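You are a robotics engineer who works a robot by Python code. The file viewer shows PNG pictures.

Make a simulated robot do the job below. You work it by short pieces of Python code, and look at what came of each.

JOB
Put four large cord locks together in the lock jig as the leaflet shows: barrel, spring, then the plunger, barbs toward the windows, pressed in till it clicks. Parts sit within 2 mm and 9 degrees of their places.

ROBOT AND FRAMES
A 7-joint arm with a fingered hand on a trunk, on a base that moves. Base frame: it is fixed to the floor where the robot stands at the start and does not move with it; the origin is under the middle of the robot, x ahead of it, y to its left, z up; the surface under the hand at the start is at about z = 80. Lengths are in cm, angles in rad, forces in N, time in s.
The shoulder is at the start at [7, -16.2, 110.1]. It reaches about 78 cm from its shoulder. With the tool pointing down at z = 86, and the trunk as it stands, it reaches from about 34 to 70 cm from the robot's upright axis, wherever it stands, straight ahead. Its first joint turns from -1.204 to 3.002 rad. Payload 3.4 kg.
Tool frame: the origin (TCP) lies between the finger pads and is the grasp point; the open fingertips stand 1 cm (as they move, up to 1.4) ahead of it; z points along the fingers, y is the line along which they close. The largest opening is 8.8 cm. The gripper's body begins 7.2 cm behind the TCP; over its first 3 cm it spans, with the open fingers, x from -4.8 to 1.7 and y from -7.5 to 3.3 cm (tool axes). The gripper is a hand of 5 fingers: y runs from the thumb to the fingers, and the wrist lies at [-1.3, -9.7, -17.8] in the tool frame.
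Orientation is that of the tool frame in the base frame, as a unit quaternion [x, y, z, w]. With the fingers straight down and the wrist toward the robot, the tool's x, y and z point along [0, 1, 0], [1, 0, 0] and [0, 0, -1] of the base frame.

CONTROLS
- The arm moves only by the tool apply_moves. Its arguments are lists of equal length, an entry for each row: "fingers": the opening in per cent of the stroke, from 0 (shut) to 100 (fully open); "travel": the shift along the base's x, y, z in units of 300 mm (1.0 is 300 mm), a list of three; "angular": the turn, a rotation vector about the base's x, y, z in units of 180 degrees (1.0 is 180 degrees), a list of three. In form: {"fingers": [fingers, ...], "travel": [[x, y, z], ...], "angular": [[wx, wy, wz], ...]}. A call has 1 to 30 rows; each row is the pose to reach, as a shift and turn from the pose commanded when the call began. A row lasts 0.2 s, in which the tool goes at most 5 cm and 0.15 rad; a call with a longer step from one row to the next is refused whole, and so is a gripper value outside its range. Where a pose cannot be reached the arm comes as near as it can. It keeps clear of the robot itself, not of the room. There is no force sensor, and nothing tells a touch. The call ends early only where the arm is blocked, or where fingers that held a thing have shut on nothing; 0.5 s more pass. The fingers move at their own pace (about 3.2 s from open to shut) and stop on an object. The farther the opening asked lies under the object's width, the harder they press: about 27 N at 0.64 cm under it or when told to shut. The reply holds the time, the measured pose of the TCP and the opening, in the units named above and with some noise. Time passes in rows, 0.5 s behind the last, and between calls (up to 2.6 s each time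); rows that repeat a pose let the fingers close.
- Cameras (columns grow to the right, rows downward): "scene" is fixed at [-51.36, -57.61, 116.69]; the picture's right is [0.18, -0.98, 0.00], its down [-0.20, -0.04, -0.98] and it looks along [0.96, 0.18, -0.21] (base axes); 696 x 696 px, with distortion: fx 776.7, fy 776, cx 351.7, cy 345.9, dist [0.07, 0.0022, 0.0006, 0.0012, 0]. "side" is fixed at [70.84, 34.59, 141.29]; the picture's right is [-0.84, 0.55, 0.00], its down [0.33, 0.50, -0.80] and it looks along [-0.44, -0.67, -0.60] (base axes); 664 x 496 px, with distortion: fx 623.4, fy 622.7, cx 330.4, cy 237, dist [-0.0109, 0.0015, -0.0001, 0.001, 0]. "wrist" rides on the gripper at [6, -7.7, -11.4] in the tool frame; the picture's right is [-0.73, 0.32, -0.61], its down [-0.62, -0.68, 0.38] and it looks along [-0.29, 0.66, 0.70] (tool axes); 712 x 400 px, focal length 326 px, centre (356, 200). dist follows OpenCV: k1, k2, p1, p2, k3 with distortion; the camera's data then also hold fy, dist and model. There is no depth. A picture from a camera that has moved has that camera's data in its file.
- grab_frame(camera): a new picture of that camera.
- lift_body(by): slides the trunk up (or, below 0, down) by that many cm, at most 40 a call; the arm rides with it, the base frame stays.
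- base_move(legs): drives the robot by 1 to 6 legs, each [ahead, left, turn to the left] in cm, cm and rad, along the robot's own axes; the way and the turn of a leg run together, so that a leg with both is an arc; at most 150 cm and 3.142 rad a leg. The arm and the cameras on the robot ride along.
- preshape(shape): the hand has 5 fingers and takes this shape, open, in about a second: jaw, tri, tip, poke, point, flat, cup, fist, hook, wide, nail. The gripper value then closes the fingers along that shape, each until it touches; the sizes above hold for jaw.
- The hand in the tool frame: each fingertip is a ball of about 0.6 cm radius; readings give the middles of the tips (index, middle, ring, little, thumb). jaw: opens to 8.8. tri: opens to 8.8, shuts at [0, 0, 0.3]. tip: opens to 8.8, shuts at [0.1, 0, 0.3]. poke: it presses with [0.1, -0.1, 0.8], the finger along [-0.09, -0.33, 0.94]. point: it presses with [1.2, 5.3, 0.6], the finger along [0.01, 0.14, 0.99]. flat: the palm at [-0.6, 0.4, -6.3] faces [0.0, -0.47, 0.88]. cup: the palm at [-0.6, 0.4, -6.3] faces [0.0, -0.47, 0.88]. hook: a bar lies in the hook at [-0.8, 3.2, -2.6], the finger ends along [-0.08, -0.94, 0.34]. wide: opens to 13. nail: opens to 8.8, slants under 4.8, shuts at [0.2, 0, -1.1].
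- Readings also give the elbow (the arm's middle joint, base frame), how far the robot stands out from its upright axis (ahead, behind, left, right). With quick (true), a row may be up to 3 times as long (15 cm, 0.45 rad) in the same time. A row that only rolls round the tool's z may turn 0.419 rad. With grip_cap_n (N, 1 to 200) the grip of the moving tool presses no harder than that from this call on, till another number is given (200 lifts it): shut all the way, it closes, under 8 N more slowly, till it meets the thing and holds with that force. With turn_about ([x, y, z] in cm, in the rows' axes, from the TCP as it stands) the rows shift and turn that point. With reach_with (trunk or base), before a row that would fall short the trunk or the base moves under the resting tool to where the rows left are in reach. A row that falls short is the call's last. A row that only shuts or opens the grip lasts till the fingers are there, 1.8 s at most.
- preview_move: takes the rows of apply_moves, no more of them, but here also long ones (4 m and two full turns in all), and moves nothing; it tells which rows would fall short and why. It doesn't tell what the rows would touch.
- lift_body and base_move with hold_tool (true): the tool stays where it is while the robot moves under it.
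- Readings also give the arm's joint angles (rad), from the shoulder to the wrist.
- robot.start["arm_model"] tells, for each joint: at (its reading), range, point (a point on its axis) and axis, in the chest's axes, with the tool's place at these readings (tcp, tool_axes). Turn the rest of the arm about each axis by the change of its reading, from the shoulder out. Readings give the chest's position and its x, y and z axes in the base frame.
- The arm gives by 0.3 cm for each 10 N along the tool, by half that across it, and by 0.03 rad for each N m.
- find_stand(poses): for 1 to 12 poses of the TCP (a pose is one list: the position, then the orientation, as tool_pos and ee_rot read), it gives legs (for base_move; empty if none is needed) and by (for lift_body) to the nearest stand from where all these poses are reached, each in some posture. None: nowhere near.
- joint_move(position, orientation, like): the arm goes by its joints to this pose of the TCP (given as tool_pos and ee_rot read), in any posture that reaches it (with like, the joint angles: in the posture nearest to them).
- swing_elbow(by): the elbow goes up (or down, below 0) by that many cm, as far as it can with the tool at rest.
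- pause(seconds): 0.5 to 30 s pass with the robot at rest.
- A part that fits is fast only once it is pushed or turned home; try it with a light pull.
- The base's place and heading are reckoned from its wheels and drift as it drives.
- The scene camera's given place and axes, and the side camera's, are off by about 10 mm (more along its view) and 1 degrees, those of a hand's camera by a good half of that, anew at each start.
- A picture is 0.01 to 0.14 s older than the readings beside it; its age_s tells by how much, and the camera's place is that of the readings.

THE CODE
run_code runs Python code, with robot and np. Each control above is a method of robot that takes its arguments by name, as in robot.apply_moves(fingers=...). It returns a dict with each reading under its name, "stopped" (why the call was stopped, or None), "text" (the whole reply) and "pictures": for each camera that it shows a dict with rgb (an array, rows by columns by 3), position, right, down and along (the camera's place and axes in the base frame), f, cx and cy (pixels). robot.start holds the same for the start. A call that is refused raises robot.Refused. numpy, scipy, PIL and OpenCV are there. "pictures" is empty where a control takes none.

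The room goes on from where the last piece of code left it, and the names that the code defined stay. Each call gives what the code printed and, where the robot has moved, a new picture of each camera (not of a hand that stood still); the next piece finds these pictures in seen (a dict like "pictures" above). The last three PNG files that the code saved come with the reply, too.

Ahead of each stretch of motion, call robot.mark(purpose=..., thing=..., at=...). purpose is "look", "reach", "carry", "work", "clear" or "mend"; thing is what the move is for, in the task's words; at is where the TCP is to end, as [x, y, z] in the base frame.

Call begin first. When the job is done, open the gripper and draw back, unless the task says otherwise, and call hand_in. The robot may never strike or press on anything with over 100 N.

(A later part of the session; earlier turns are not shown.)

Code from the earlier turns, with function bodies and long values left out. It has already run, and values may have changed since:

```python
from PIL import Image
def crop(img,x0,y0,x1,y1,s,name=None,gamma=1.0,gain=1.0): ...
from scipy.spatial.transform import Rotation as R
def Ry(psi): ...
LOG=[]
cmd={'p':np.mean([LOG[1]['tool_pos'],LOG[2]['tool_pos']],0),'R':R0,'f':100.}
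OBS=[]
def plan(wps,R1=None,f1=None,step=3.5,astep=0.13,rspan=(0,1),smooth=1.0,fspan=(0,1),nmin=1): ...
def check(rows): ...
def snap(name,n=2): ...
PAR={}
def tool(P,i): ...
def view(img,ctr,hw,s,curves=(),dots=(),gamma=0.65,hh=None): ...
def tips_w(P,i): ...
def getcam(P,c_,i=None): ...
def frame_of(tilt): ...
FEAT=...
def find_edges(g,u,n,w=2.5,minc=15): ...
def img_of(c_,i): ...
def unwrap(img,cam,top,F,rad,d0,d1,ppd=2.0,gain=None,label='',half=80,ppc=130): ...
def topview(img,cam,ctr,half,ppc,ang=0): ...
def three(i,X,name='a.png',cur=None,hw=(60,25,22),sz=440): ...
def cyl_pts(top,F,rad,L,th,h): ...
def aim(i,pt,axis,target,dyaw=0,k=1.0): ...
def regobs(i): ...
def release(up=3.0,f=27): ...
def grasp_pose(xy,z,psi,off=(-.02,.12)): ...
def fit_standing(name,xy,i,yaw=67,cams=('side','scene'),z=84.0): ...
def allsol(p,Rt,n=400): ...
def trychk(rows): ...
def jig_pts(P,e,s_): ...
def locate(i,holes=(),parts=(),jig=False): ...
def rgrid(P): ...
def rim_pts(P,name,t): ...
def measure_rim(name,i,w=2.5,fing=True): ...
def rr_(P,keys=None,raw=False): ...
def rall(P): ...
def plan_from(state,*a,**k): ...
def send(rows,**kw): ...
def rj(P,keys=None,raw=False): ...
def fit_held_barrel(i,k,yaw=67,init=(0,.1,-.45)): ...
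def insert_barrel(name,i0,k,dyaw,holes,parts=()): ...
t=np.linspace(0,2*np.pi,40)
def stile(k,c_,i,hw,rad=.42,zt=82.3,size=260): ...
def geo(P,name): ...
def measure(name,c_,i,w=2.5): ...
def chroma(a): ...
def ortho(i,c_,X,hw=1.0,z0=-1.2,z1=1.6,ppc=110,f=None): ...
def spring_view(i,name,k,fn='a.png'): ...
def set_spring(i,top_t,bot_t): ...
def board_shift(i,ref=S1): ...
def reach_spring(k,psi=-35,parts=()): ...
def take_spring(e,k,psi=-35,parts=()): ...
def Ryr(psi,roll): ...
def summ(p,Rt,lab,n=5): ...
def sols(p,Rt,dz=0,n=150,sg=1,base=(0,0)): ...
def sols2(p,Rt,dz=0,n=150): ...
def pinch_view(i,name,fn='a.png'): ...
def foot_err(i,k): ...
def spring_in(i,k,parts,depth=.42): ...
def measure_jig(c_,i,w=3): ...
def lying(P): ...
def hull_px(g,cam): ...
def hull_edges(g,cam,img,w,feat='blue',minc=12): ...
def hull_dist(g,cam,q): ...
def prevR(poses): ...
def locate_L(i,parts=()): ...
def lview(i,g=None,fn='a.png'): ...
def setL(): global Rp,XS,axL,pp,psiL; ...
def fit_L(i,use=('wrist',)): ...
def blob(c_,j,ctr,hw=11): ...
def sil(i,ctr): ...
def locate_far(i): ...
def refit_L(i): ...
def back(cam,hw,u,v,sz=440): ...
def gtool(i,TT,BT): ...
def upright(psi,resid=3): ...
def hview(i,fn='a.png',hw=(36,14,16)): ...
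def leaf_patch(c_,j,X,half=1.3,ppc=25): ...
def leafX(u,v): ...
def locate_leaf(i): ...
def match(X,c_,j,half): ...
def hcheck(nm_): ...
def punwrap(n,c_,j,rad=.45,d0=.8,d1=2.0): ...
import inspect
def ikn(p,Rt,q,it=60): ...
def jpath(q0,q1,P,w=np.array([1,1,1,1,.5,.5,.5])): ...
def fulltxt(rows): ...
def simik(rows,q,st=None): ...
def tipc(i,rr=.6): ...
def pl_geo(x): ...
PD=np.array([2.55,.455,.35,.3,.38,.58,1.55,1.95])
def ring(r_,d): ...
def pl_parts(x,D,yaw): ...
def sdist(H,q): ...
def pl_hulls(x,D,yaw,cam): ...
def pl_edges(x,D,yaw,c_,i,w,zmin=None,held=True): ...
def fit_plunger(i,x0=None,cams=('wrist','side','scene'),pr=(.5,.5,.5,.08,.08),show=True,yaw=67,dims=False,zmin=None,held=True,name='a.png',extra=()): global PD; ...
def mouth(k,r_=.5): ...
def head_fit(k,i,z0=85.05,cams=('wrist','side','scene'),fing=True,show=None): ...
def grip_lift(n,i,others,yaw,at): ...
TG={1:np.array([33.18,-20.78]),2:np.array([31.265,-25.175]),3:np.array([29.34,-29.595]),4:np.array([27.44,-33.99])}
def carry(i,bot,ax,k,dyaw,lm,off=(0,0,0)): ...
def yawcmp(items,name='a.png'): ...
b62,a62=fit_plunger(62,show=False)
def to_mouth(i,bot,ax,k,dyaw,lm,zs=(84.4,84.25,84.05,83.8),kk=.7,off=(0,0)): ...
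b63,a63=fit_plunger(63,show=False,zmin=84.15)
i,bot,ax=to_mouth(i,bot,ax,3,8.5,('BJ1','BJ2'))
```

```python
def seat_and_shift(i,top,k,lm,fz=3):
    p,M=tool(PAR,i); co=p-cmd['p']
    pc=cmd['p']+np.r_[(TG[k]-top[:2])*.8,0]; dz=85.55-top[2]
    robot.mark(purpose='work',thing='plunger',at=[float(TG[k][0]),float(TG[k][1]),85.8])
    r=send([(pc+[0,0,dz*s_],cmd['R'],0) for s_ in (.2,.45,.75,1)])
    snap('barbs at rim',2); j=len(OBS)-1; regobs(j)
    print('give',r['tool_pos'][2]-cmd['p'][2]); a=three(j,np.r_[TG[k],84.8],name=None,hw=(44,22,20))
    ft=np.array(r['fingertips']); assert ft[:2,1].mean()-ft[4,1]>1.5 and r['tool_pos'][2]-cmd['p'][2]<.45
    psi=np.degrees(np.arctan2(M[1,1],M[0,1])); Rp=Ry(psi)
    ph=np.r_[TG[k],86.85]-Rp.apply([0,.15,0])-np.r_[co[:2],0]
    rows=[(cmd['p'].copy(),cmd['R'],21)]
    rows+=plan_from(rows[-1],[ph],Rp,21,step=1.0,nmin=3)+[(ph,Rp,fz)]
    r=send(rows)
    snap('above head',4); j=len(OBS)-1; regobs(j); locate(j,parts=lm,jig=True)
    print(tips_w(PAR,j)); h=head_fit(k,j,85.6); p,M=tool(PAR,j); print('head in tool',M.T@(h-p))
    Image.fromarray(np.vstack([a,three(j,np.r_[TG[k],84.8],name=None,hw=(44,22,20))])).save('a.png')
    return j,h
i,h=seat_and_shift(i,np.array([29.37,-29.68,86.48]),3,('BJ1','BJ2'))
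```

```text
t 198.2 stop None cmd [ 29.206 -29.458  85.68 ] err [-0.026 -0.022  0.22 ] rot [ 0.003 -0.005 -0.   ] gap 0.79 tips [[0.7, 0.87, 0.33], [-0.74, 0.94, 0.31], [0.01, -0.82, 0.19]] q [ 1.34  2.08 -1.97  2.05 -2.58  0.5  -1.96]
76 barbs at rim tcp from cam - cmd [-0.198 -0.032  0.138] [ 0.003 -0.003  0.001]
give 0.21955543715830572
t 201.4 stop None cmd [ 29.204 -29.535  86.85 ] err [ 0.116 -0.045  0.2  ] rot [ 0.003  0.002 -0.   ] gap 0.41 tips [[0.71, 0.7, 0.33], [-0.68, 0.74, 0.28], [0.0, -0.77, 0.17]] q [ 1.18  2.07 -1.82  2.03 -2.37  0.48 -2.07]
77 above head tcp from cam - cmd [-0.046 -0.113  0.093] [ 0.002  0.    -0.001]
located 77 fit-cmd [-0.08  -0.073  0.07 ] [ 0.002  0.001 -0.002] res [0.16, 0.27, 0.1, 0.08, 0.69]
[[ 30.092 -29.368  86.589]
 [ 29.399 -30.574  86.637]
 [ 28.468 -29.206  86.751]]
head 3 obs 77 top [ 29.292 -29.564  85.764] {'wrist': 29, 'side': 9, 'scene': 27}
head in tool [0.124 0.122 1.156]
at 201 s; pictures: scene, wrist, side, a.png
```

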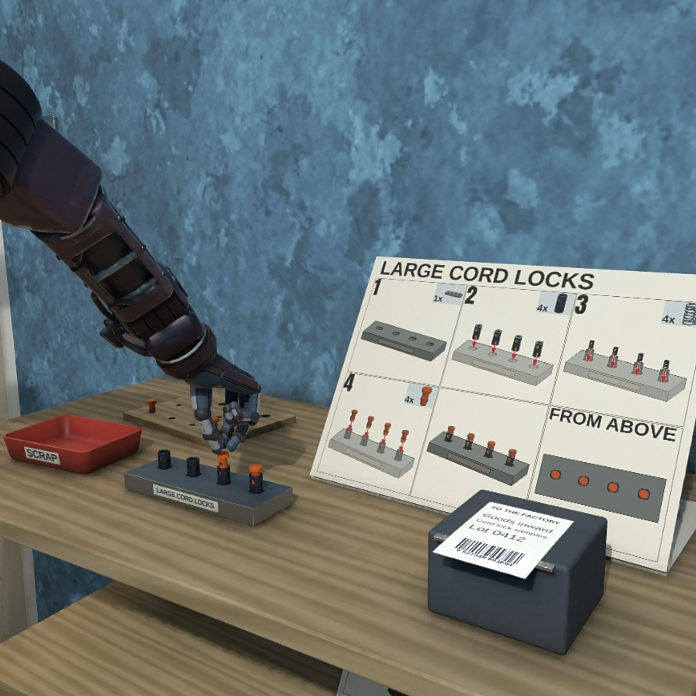

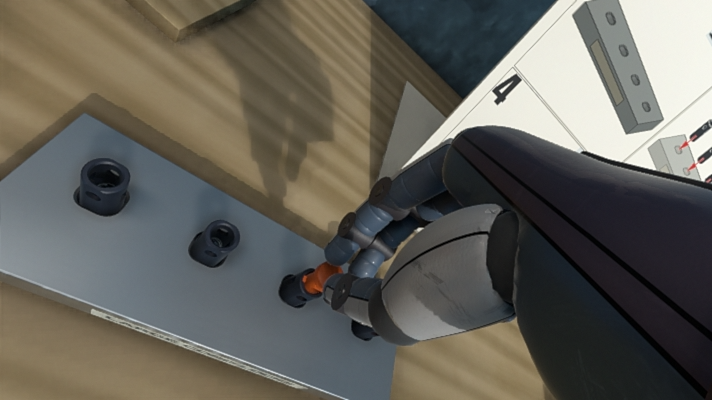

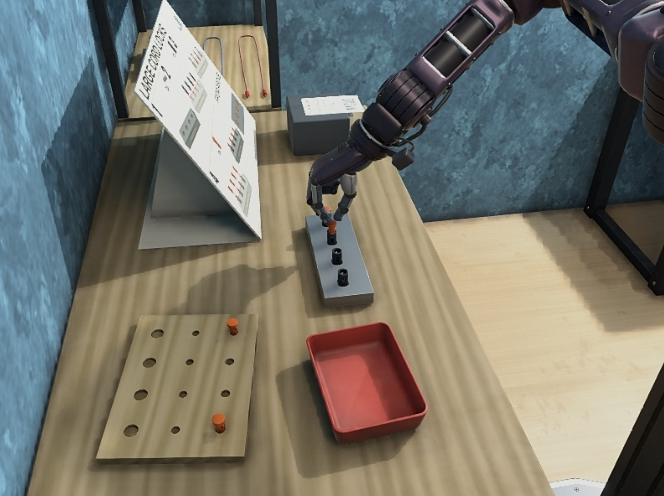

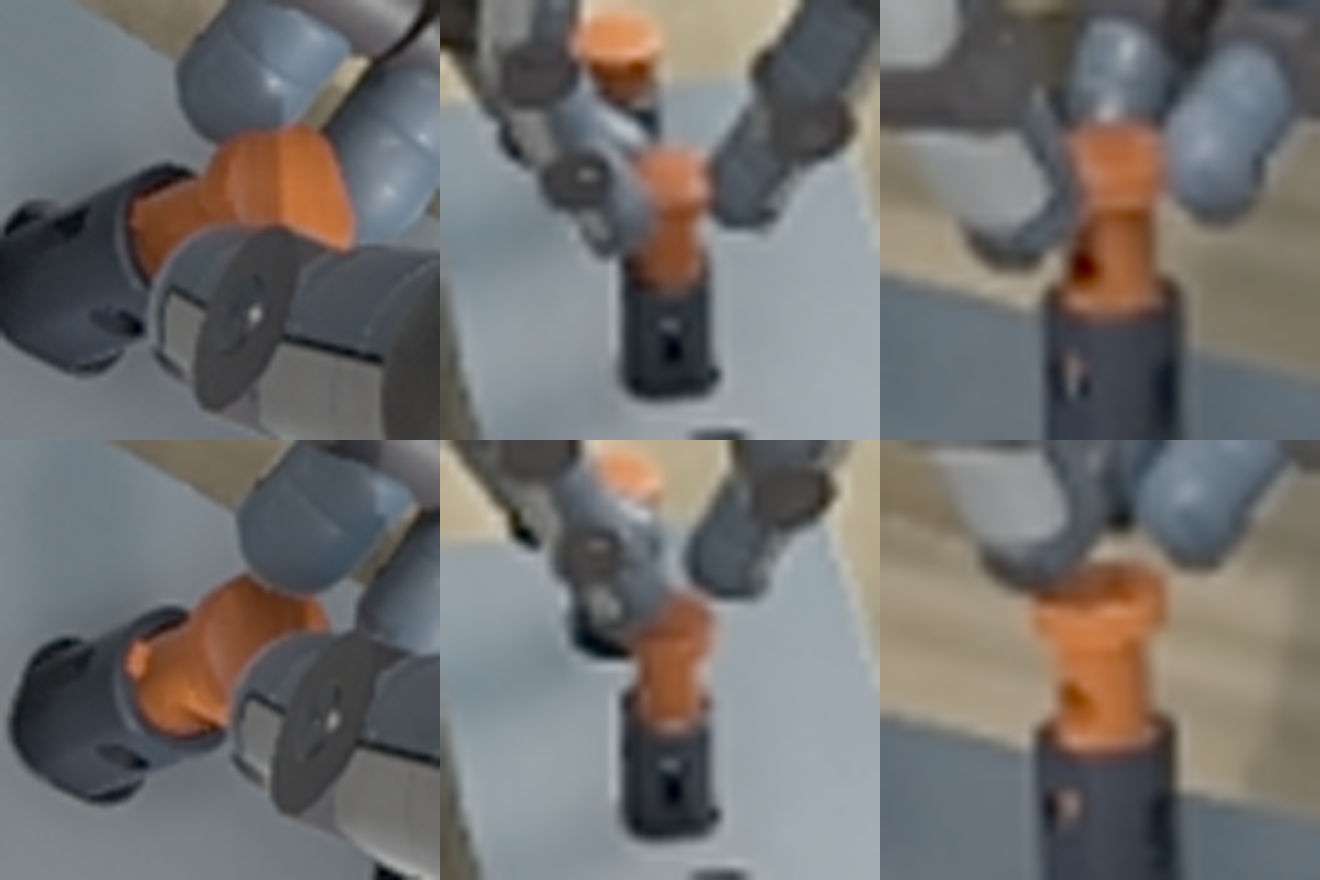

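```python
def press(k,zs,lm,dxy=(0,0),z0=85.05):
    pc=cmd['p'][:2]+dxy
    r=send([(np.r_[pc,z],cmd['R'],cmd['f']) for z in zs],grip_cap_n=20)
    snap('pressed',3); j=len(OBS)-1; regobs(j); locate(j,parts=lm,jig=True)
    Image.fromarray(np.vstack([three(q,np.r_[TG[k],84.5],name=None,hw=(44,22,20)) for q in (j-1,j)])).save('a.png')
    try: head_fit(k,j,z0)
    except Exception as e: print('no head fit')
    return j
i=press(3,(86.6,86.3,86.0,85.75,85.5,85.25),('BJ1','BJ2'),(.07,.09))
```

```text
t 203.0 stop None cmd [ 29.274 -29.445  85.25 ] err [-0.014  0.055  0.51 ] rot [ 0.002 -0.003 -0.   ] gap 0.43 tips [[0.66, 0.61, 0.37], [-0.78, 0.79, 0.32], [-0.16, -0.6, 0.19]] q [ 1.22  2.04 -1.89  2.01 -2.44  0.47 -2.02]
78 pressed tcp from cam - cmd [-0.019 -0.153  0.478] [-0.001 -0.003 -0.002]
located 78 fit-cmd [-0.034 -0.067  0.418] [ 0.001 -0.004 -0.001] res [0.18, 0.4, 0.18, 0.09, 0.8]
head 3 obs 78 top [ 29.335 -29.485  85.043] {'wrist': 13, 'side': 3, 'scene': 3}
at 206 s; pictures: scene, wrist, side, a.png
```

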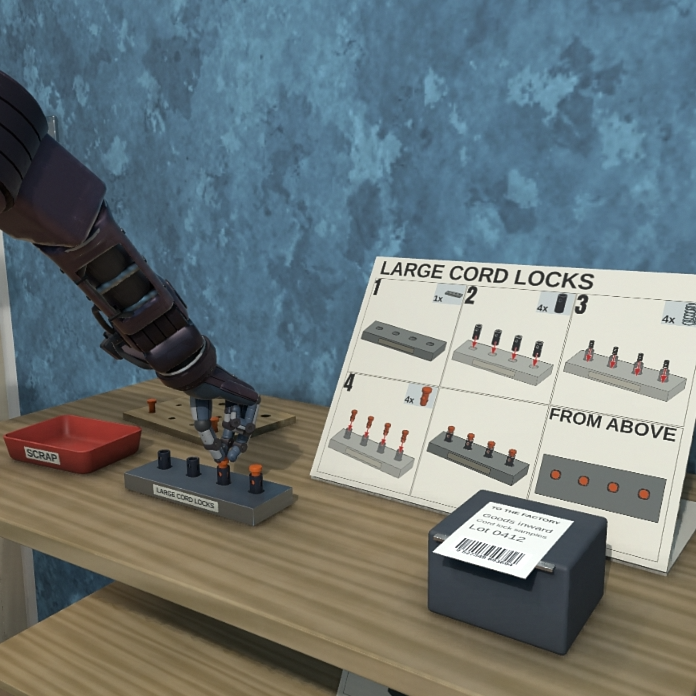

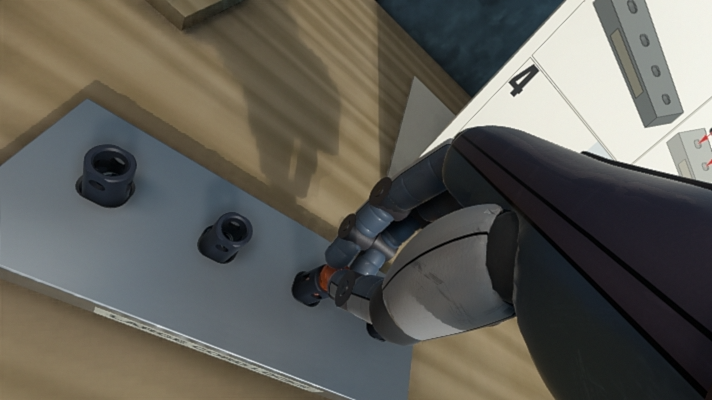

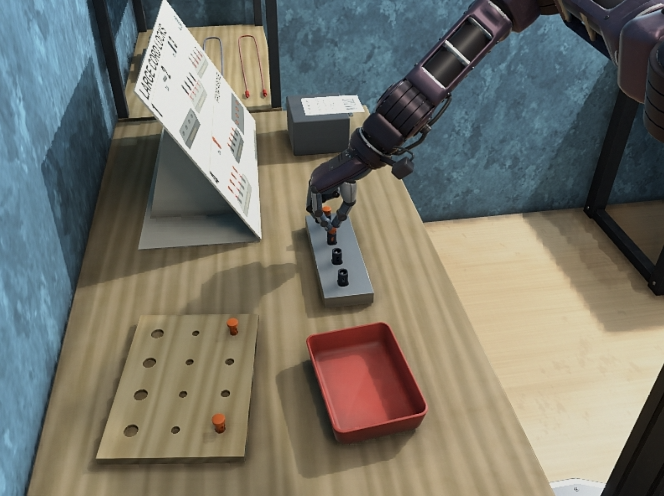

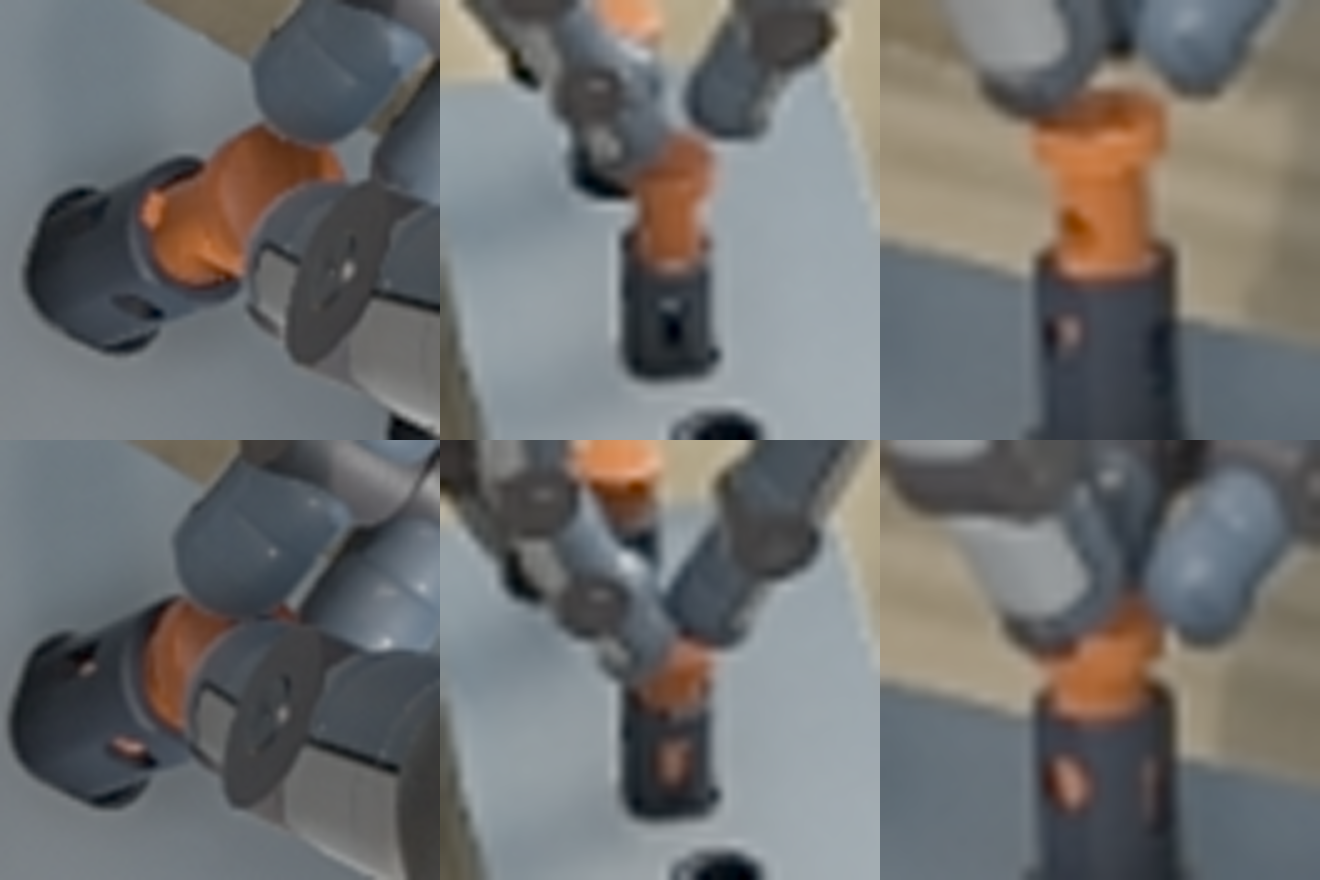

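```python
def ease(k,lm,pre=()):
    xy=cmd['p'][:2].copy(); Rr=cmd['R']
    rows=[(np.r_[xy,z],Rr,cmd['f']) for z in pre]+[(np.r_[xy,85.8],Rr,cmd['f']),(np.r_[xy,85.8],Rr,21),(np.r_[xy,85.45],Rr,21),(np.r_[xy,85.12],Rr,21)]
    r=send(rows)
    snap('eased',3); j=len(OBS)-1; regobs(j); locate(j,parts=lm,jig=True)
    Image.fromarray(np.vstack([three(q,np.r_[TG[k],84.5],name=None,hw=(44,22,20)) for q in (j-1,j)])).save('a.png')
    h=head_fit(k,j); p,M=tool(PAR,j); print('head in tool',M.T@(h-p)); return j,h
r=send([(cmd['p']+[0,0,-.2],cmd['R'],cmd['f'])])
i,h=ease(3,('BJ1','BJ2'))
```

```text
t 206.4 stop None cmd [ 29.274 -29.445  85.05 ] err [-0.014  0.045  0.76 ] rot [-0.001 -0.007 -0.003] gap 0.4 tips [[0.72, 0.53, 0.31], [-0.78, 0.79, 0.32], [-0.06, -0.47, 0.07]] q [ 1.23  2.04 -1.89  2.   -2.45  0.47 -2.02]
t 208.3 stop None cmd [ 29.274 -29.445  85.12 ] err [ 0.076  0.075 -0.06 ] rot [ 0.005  0.003 -0.003] gap 1.95 tips [[0.73, 1.53, 0.33], [-0.73, 1.48, 0.31], [-0.02, -1.58, 0.37]] q [ 1.24  2.03 -1.91  2.   -2.47  0.47 -2.  ]
79 eased tcp from cam - cmd [ 0.038 -0.023 -0.089] [ 0.002  0.001 -0.001]
located 79 fit-cmd [-0.015  0.012 -0.067] [ 0.003  0.001 -0.002] res [0.2, 0.33, 0.28, 0.13, 0.75]
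head 3 obs 79 top [ 29.295 -29.521  85.126] {'wrist': 103, 'side': 30, 'scene': 11}
head in tool [-0.056  0.076 -0.073]
at 208 s; pictures: scene, wrist, side, a.png
```

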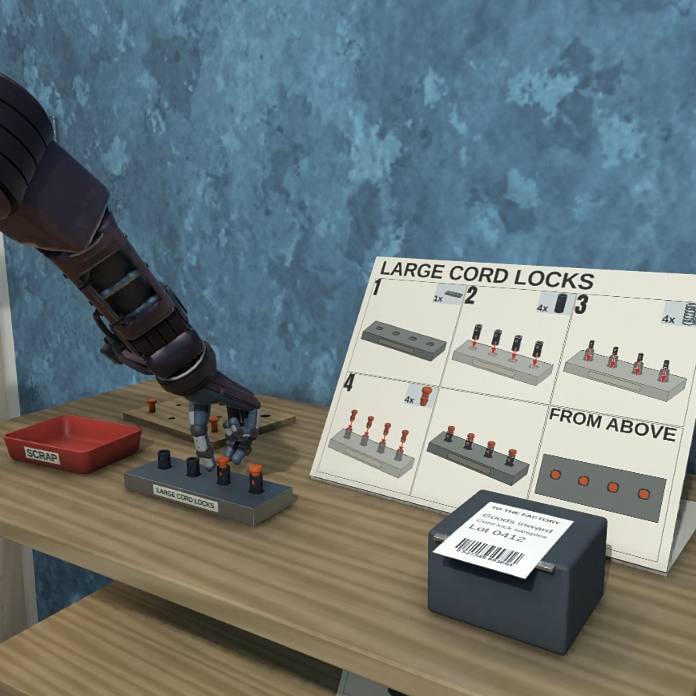

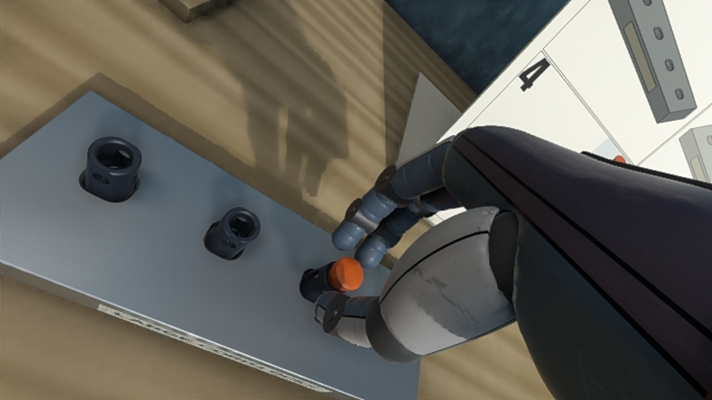

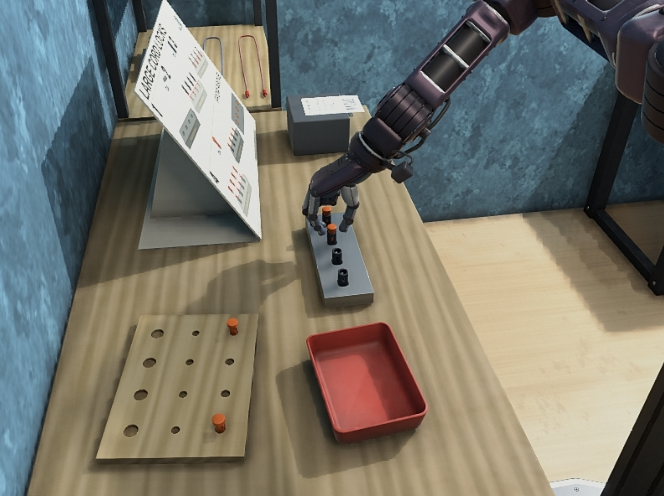

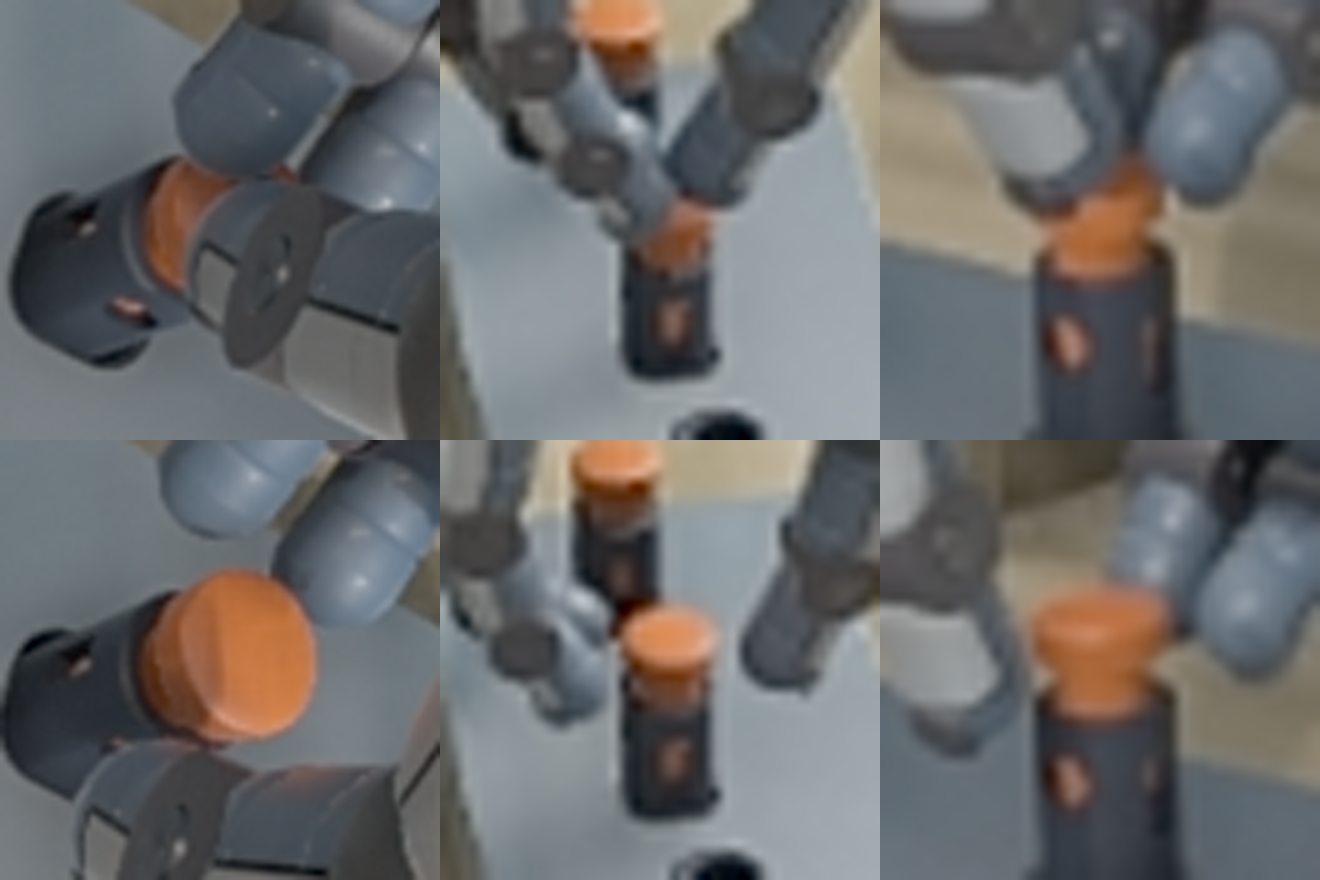

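```python
def pull(k,i,h,lm):
    p,M=tool(PAR,i); d=M.T@(h-p)-[0,.1,.1]; pg=cmd['p']+M@(d*[.6,.6,1])
    robot.mark(purpose='work',thing='plunger',at=[float(a) for a in pg+[0,0,.45]])
    r=send([(pg,cmd['R'],17),(pg,cmd['R'],0),(pg+[0,0,.22],cmd['R'],0),(pg+[0,0,.45],cmd['R'],0)],grip_cap_n=8)
    snap('pull',3); j=len(OBS)-1; regobs(j); locate(j,parts=lm,jig=True)
    Image.fromarray(np.vstack([three(q,np.r_[TG[k],84.2],name=None,hw=(44,22,20)) for q in (j-1,j)])).save('a.png')
    return pg
pg=pull(3,i,h,('BJ1','BJ2'))
```

```text
t 210.4 stop None cmd [ 29.245 -29.467  85.743] err [0.075 0.057 0.047] rot [ 0.005  0.003 -0.003] gap 0.74 tips [[0.75, 0.91, 0.34], [-0.79, 0.95, 0.25], [0.01, -0.88, 0.21]] q [ 1.21  2.04 -1.87  2.01 -2.44  0.48 -2.02]
80 pull tcp from cam - cmd [-0.057 -0.124 -0.015] [ 0.004  0.002 -0.001]
located 80 fit-cmd [-0.013 -0.021 -0.03 ] [ 0.004  0.002 -0.002] res [0.17, 0.34, 0.25, 0.1, 0.87]
at 210 s; pictures: scene, wrist, side, a.png
```

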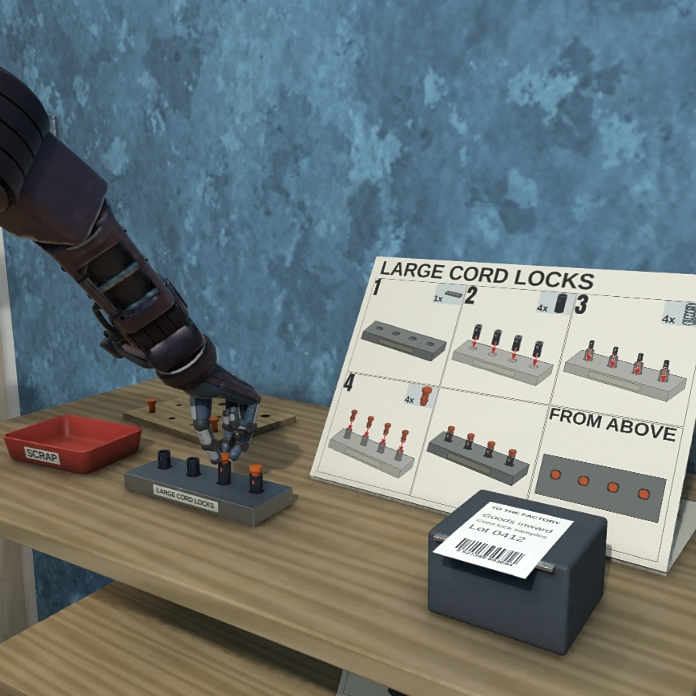

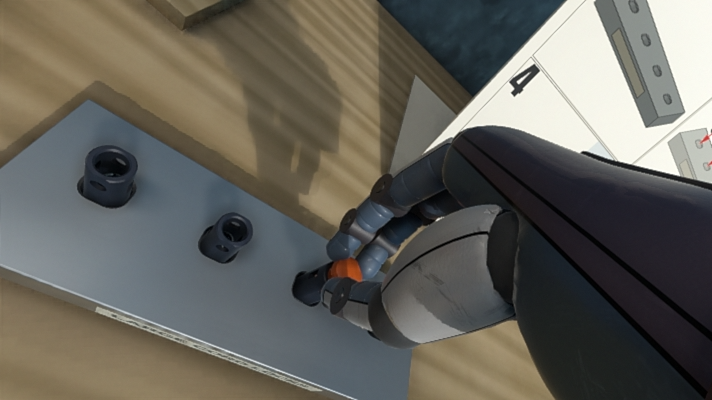

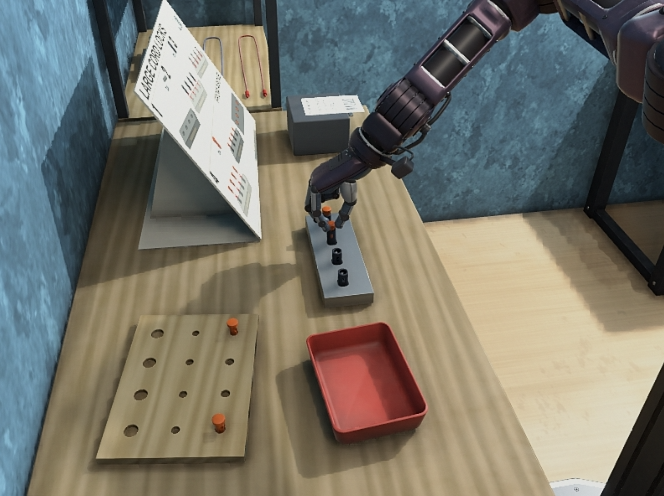

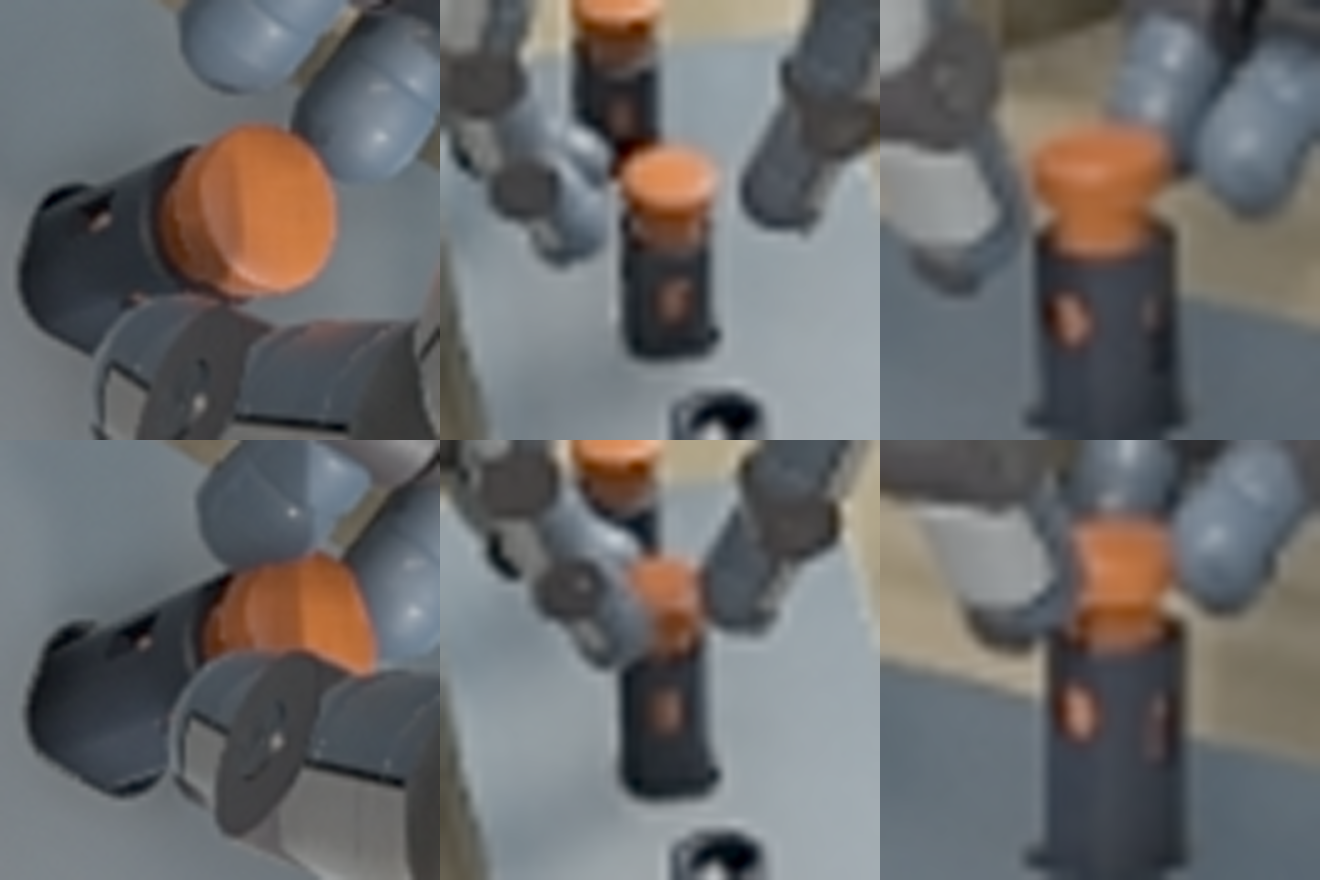

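```python
r=send([(pg+[0,0,.15],cmd['R'],0),(pg+[0,0,-.1],cmd['R'],0)])
r=send(release(3.0,24))
qn=np.array(LOG[-1]['joint angles'])
for n,k,turn in (('P4',2,45),('P1',2,55)):
    for psi in (-55,-62,-70,-78):
        pg_,Rg=grasp_pose(PAR['x'+n],83.26,psi,off=(0.03,.09))
        rows=plan([cmd['p']+[0,0,3.2],pg_+[-.3,-.2,4.0],pg_],Rg,28,step=3.0,astep=0.1,smooth=1.0,fspan=(0.1,.5),rspan=(.3,.92))
        tl=[(pg_+[0,0,4.4],Rg,0),(np.r_[TG[k],88.5],Ry(psi+turn),0),(np.r_[TG[k],85],Ry(psi+turn),0),(np.r_[TG[k],85],Ry(psi+turn+10),0)]
        S=simik(rows+tl,qn); print(n,psi,trychk(rows+tl),'j6max',S[:,5].max().round(2),S[-5].round(2),S[-2].round(2),S[-1,4:].round(2))
```

```text
t 211.3 stop None cmd [ 29.245 -29.467  85.193] err [-0.085 -0.103 -0.003] rot [ 0.003  0.002 -0.003] gap 0.73 tips [[0.75, 0.91, 0.34], [-0.79, 0.95, 0.25], [0.01, -0.88, 0.21]] q [ 1.23  2.03 -1.9   2.   -2.46  0.47 -2.  ]
t 212.6 stop None cmd [ 29.245 -29.467  85.193] err [ 0.065 -0.053 -0.093] rot [ 0.005  0.003 -0.003] gap 2.27 tips [[0.71, 1.6, 0.33], [-0.76, 1.72, 0.24], [0.04, -1.68, 0.23]] q [ 1.23  2.03 -1.91  2.   -2.46  0.47 -2.  ]
P4 -55 ok j6max 1.27 [ 1.23  1.3  -1.68  1.75 -2.46  1.17 -1.4 ] [ 1.11  1.99 -1.83  2.01 -2.23  0.27 -2.45] [-1.97 -0.03 -2.71]
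P4 -62 ok j6max 1.35 [ 1.23  1.26 -1.68  1.73 -2.43  1.26 -1.3 ] [ 1.18  1.99 -1.88  2.06 -2.43  0.39 -2.18] [-2.26  0.17 -2.42]
P4 -70 ok j6max 1.41 [ 1.24  1.22 -1.67  1.7  -2.4   1.35 -1.2 ] [ 1.25  1.99 -1.92  2.1  -2.55  0.52 -1.97] [-2.44  0.33 -2.17]
P4 -78 ok j6max 1.41 [ 1.34  1.18 -1.8   1.66 -2.32  1.41 -1.08] [ 1.52  2.03 -2.07  2.14 -2.54  0.72 -1.96] [-2.44  0.54 -2.17]
P1 -55 would fall short: row 19 (row 19: joint 7 at its end (1 is at the shoulder); short by 1.6 cm and 0.052 rad; another posture of the arm reach j6max 1.41 [ 1.34  0.89 -1.76  1.61 -2.39  1.38 -1.23] [ 1.15  1.98 -1.85  1.95 -1.61  0.25 -3.  ] [-1.49  0.7  -3.  ]
P1 -62 would fall short: row 21 (row 21: joint 7 at its end (1 is at the shoulder); short by 0.1 cm and 0.07 rad; another posture of the arm reache j6max 1.41 [ 1.46  0.83 -1.93  1.57 -2.28  1.38 -1.08] [ 1.46  2.04 -2.02  1.99 -1.93  0.42 -2.89] [-1.5   0.36 -3.  ]
P1 -70 ok j6max 1.41 [ 1.55  0.76 -2.08  1.52 -2.15  1.37 -0.94] [ 1.69  2.1  -2.13  2.05 -2.14  0.59 -2.68] [-1.85  0.46 -3.  ]
P1 -78 ok j6max 1.41 [ 1.6   0.69 -2.19  1.45 -2.02  1.37 -0.83] [ 1.86  2.16 -2.2   2.09 -2.28  0.76 -2.52] [-2.08  0.62 -2.79]
at 213 s; pictures: scene, wrist, side
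```

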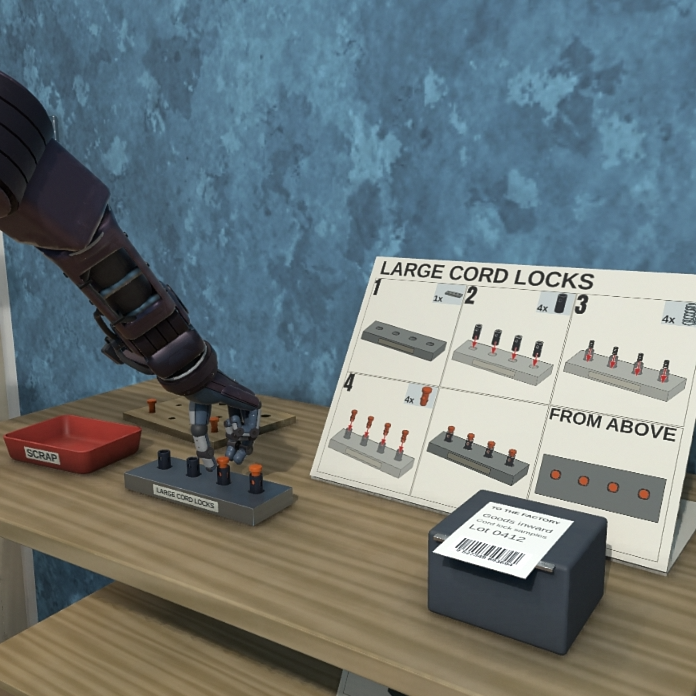

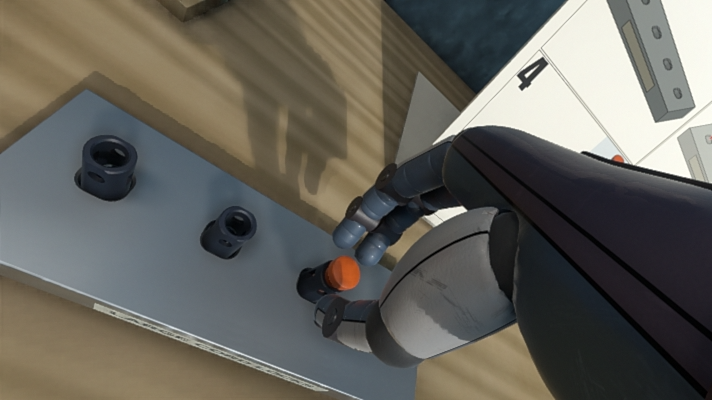

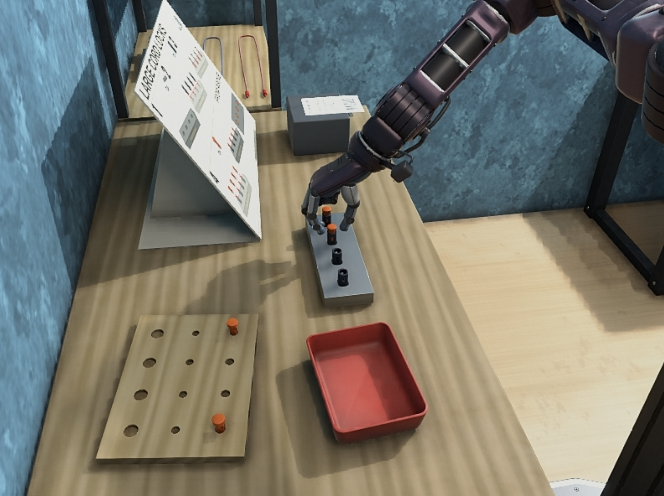

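```python
def reach(n,psi,lm,done):
    pg_,Rg=grasp_pose(PAR['x'+n],83.26,psi,off=(0.03,.09))
    robot.mark(purpose='reach',thing='plunger',at=[float(a) for a in pg_])
    rows=plan([cmd['p']+[0,0,3.2],pg_+[-.3,-.2,4.0],pg_],Rg,28,step=2.8,astep=0.1,smooth=1.0,fspan=(0.1,.5),rspan=(.3,.92))
    check(rows); r=send(rows,grip_cap_n=10)
    snap(n+' around'); i=len(OBS)-1; regobs(i); locate(i,parts=lm)
    p,M=tool(PAR,i); print('top in tool',M.T@(geo(PAR,n)[0]-p))
    for k in done: head_fit(k,i,cams=('scene',),fing=False)
    three(i,geo(PAR,n)[0]-[0,0,.5],cur=[cyl_pts(*geo(PAR,n),t,0*t)])
    return i
CO=np.array([0.08,-0.1,-0.15])
i=reach('P4',-69,('P4',),(3,4))
```

```text
t 216.6 stop None cmd [ 49.92  -20.989  83.41 ] err [-0.04  -0.111 -0.08 ] rot [ 0.004  0.003 -0.   ] gap 2.5 tips [[0.79, 1.83, 0.34], [-0.72, 1.82, 0.34], [0.02, -1.83, 0.25]] q [ 1.26  1.23 -1.7   1.7  -2.4   1.35 -1.21]
81 P4 around tcp from cam - cmd [ 0.021 -0.083 -0.101] [-0.     0.002 -0.   ]
located 81 fit-cmd [ 0.018 -0.082 -0.121] [ 0.002  0.002 -0.   ] res [0.09]
top in tool [0.082 0.13  0.211]
head 3 obs 81 top [ 29.323 -29.55   85.119] {'scene': 40}
head 4 obs 81 top [ 27.442 -33.996  85.128] {'scene': 42}
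at 217 s; pictures: scene, wrist, side, a.png
```

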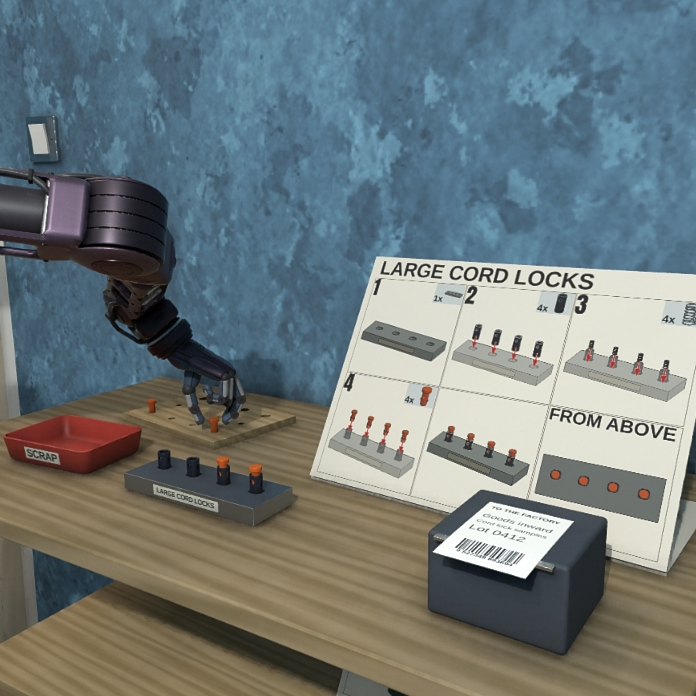

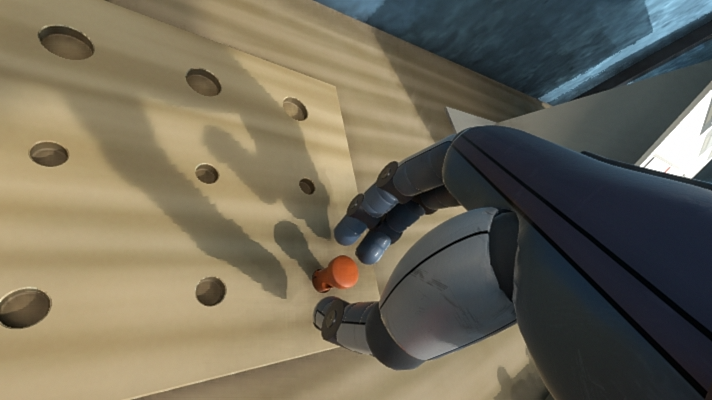

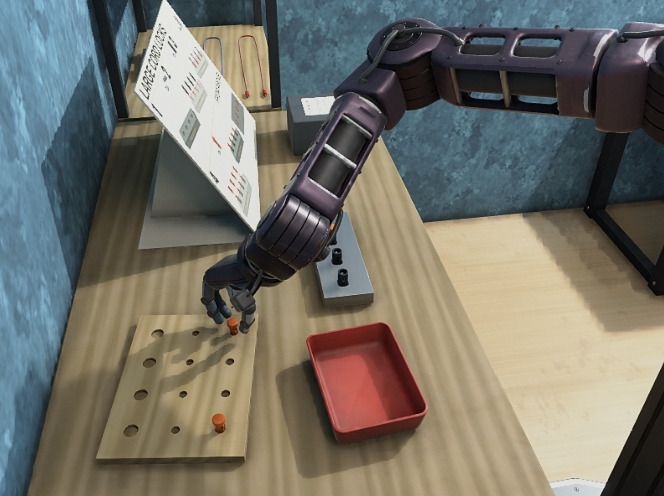

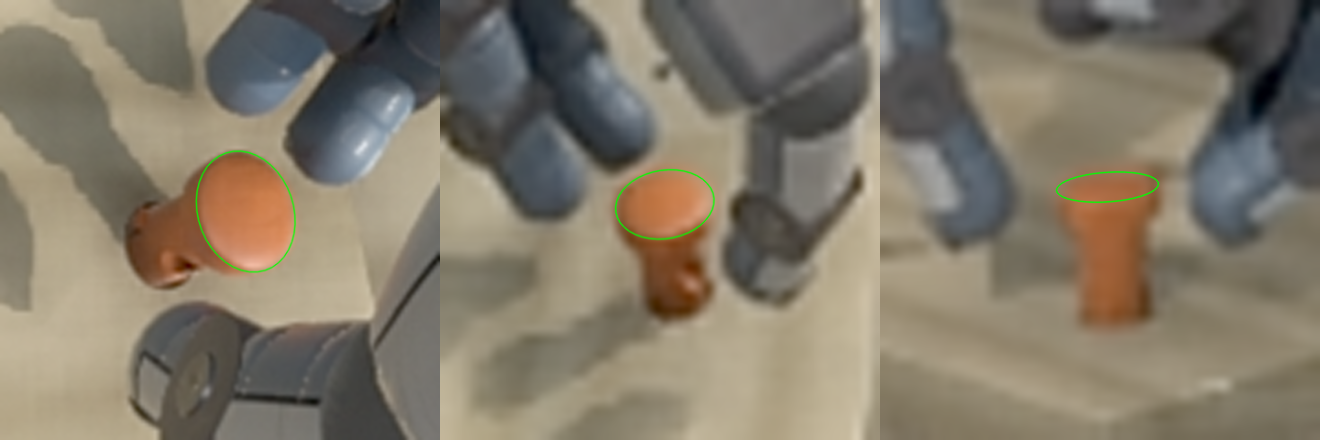

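```python
i,bot,ax=grip_lift('P4',i,(),22,[31.27,-25.18,86.0])
def barbview(js,name='b.png'):
    T=[]
    for j in js:
        im=OBS[j]['wrist']['rgb']; g=150/np.median(im[274:284,318:326,0])
        T.append(crop(im,302,256,346,300,9,gain=g))
    Image.fromarray(np.hstack(T)).save(name)
barbview([61,73,i])
```

```text
t 218.3 stop None cmd [ 49.967 -21.008  83.369] err [-0.097 -0.092 -0.009] rot [ 0.004  0.001 -0.   ] gap 0.78 tips [[0.85, 1.01, 0.38], [-0.81, 0.71, 0.29], [-0.05, -1.0, 0.19]] q [ 1.26  1.23 -1.7   1.71 -2.4   1.35 -1.21]
span 1.8599999999999999
t 219.9 stop stopped in row 4: the held thing left the tool; the commanded pose is now the measured one cmd [ 49.967 -21.008  85.969] err [-0.037  0.038 -0.019] rot [ 0.004  0.001 -0.   ] gap 0.01 tips [[0.7, 0.4, 0.37], [-0.71, 0.29, 0.35], [-0.02, -0.45, 0.18]] q [ 1.3   1.26 -1.67  1.75 -2.37  1.4  -1.25]
t: 219.9
tool_pos: [49.93, -20.97, 85.95]
ee_rot: [0.983, 0.182, 0.0, -0.002]
finger_gap: 0.01
shape: tri
fingertips: [[0.7, 0.4, 0.37], [-0.71, 0.29, 0.35], [-2.07, -0.6, -4.71], [-2.96, -0.72, -5.19], [-0.02, -0.45, 0.18]]
joint angles: [1.304, 1.258, -1.667, 1.752, -2.368, 1.403, -1.251]
elbow: [22.47, -21.84, 112.49]
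joints allow a turn about the tool's z of: [0.0, -1.222]
trunk travel left (down, up): [-64.7, 29.3]
robot x, y, heading: [3.94, 22.8, -0.005]
stands out: [50.1, 26.1, 26.1, 51.3]
chest position: [4.04, 22.52, 116.11]
chest axes: [[1.0, -0.0004, -0.0004], [0.0004, 1.0, 0.0024], [0.0004, -0.0024, 1.0]]
stopped in row 4: the held thing left the tool; the commanded pose is now the measured one
Traceback (most recent call last):
  File "code141", line 1, in <module>
    i,bot,ax=grip_lift('P4',i,(),22,[31.27,-25.18,86.0])
             ~~~~~~~~~^^^^^^^^^^^^^^^^^^^^^^^^^^^^^^^^^^
  File "code131", line 8, in grip_lift
    r=send([(cmd['p']+[0,0,dz],cmd['R'],0) for dz in (.4,1.0,1.8,2.6)])
  File "code40", line 4, in send
    r=_send(rows,**kw)
  File "code13", line 15, in send
    if r['stopped']: print(r['text']); raise RuntimeError('stopped')
                                       ^^^^^^^^^^^^^^^^^^^^^^^^^^^^^
RuntimeError: stopped
at 220 s; pictures: scene, wrist, side
```

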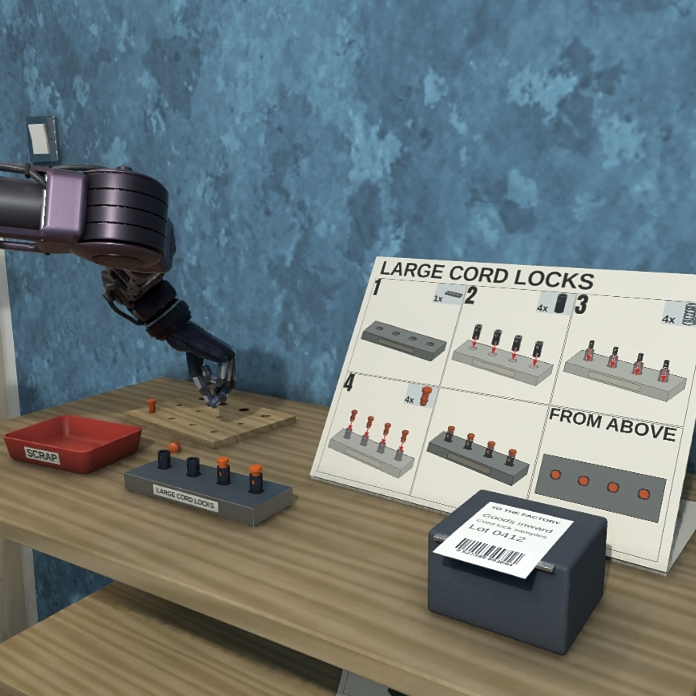

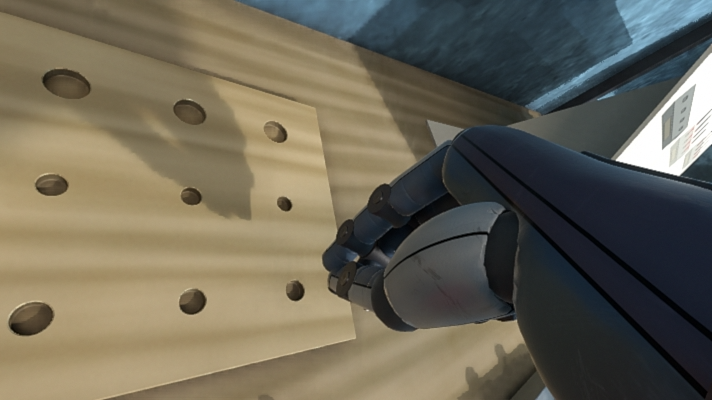

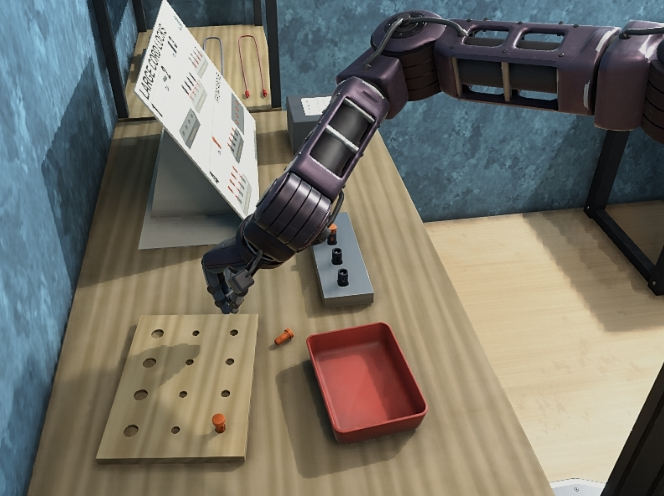

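```python
r=LOG[-1]; cmd.update(p=np.array(r['tool_pos']),R=R.from_quat(r['ee_rot']),f=0); r['cmd']=dict(cmd)
snap('P4 dropped',8); i=len(OBS)-1; regobs(i)
snap('P4 dropped b',8); regobs(i+1)
cs,cc=getcam(PAR,'side',i),getcam(PAR,'scene',i)
print(cs.atz(np.array([284.,337]),80.5),cc.atz(np.array([175.,447.5]),80.5))
T=[]
for j in (i,i+1):
    T.append(np.hstack([view(OBS[j]['side']['rgb'],(284,337),20,14),view(OBS[j]['scene']['rgb'],(175,447),20,14)]))
Image.fromarray(np.vstack(T)).save('a.png')
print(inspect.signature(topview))
```

```text
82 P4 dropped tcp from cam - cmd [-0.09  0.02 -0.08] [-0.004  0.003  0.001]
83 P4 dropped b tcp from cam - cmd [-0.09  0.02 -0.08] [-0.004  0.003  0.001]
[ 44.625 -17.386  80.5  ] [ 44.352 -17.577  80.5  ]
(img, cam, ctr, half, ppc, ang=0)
at 221 s; pictures: a.png
```

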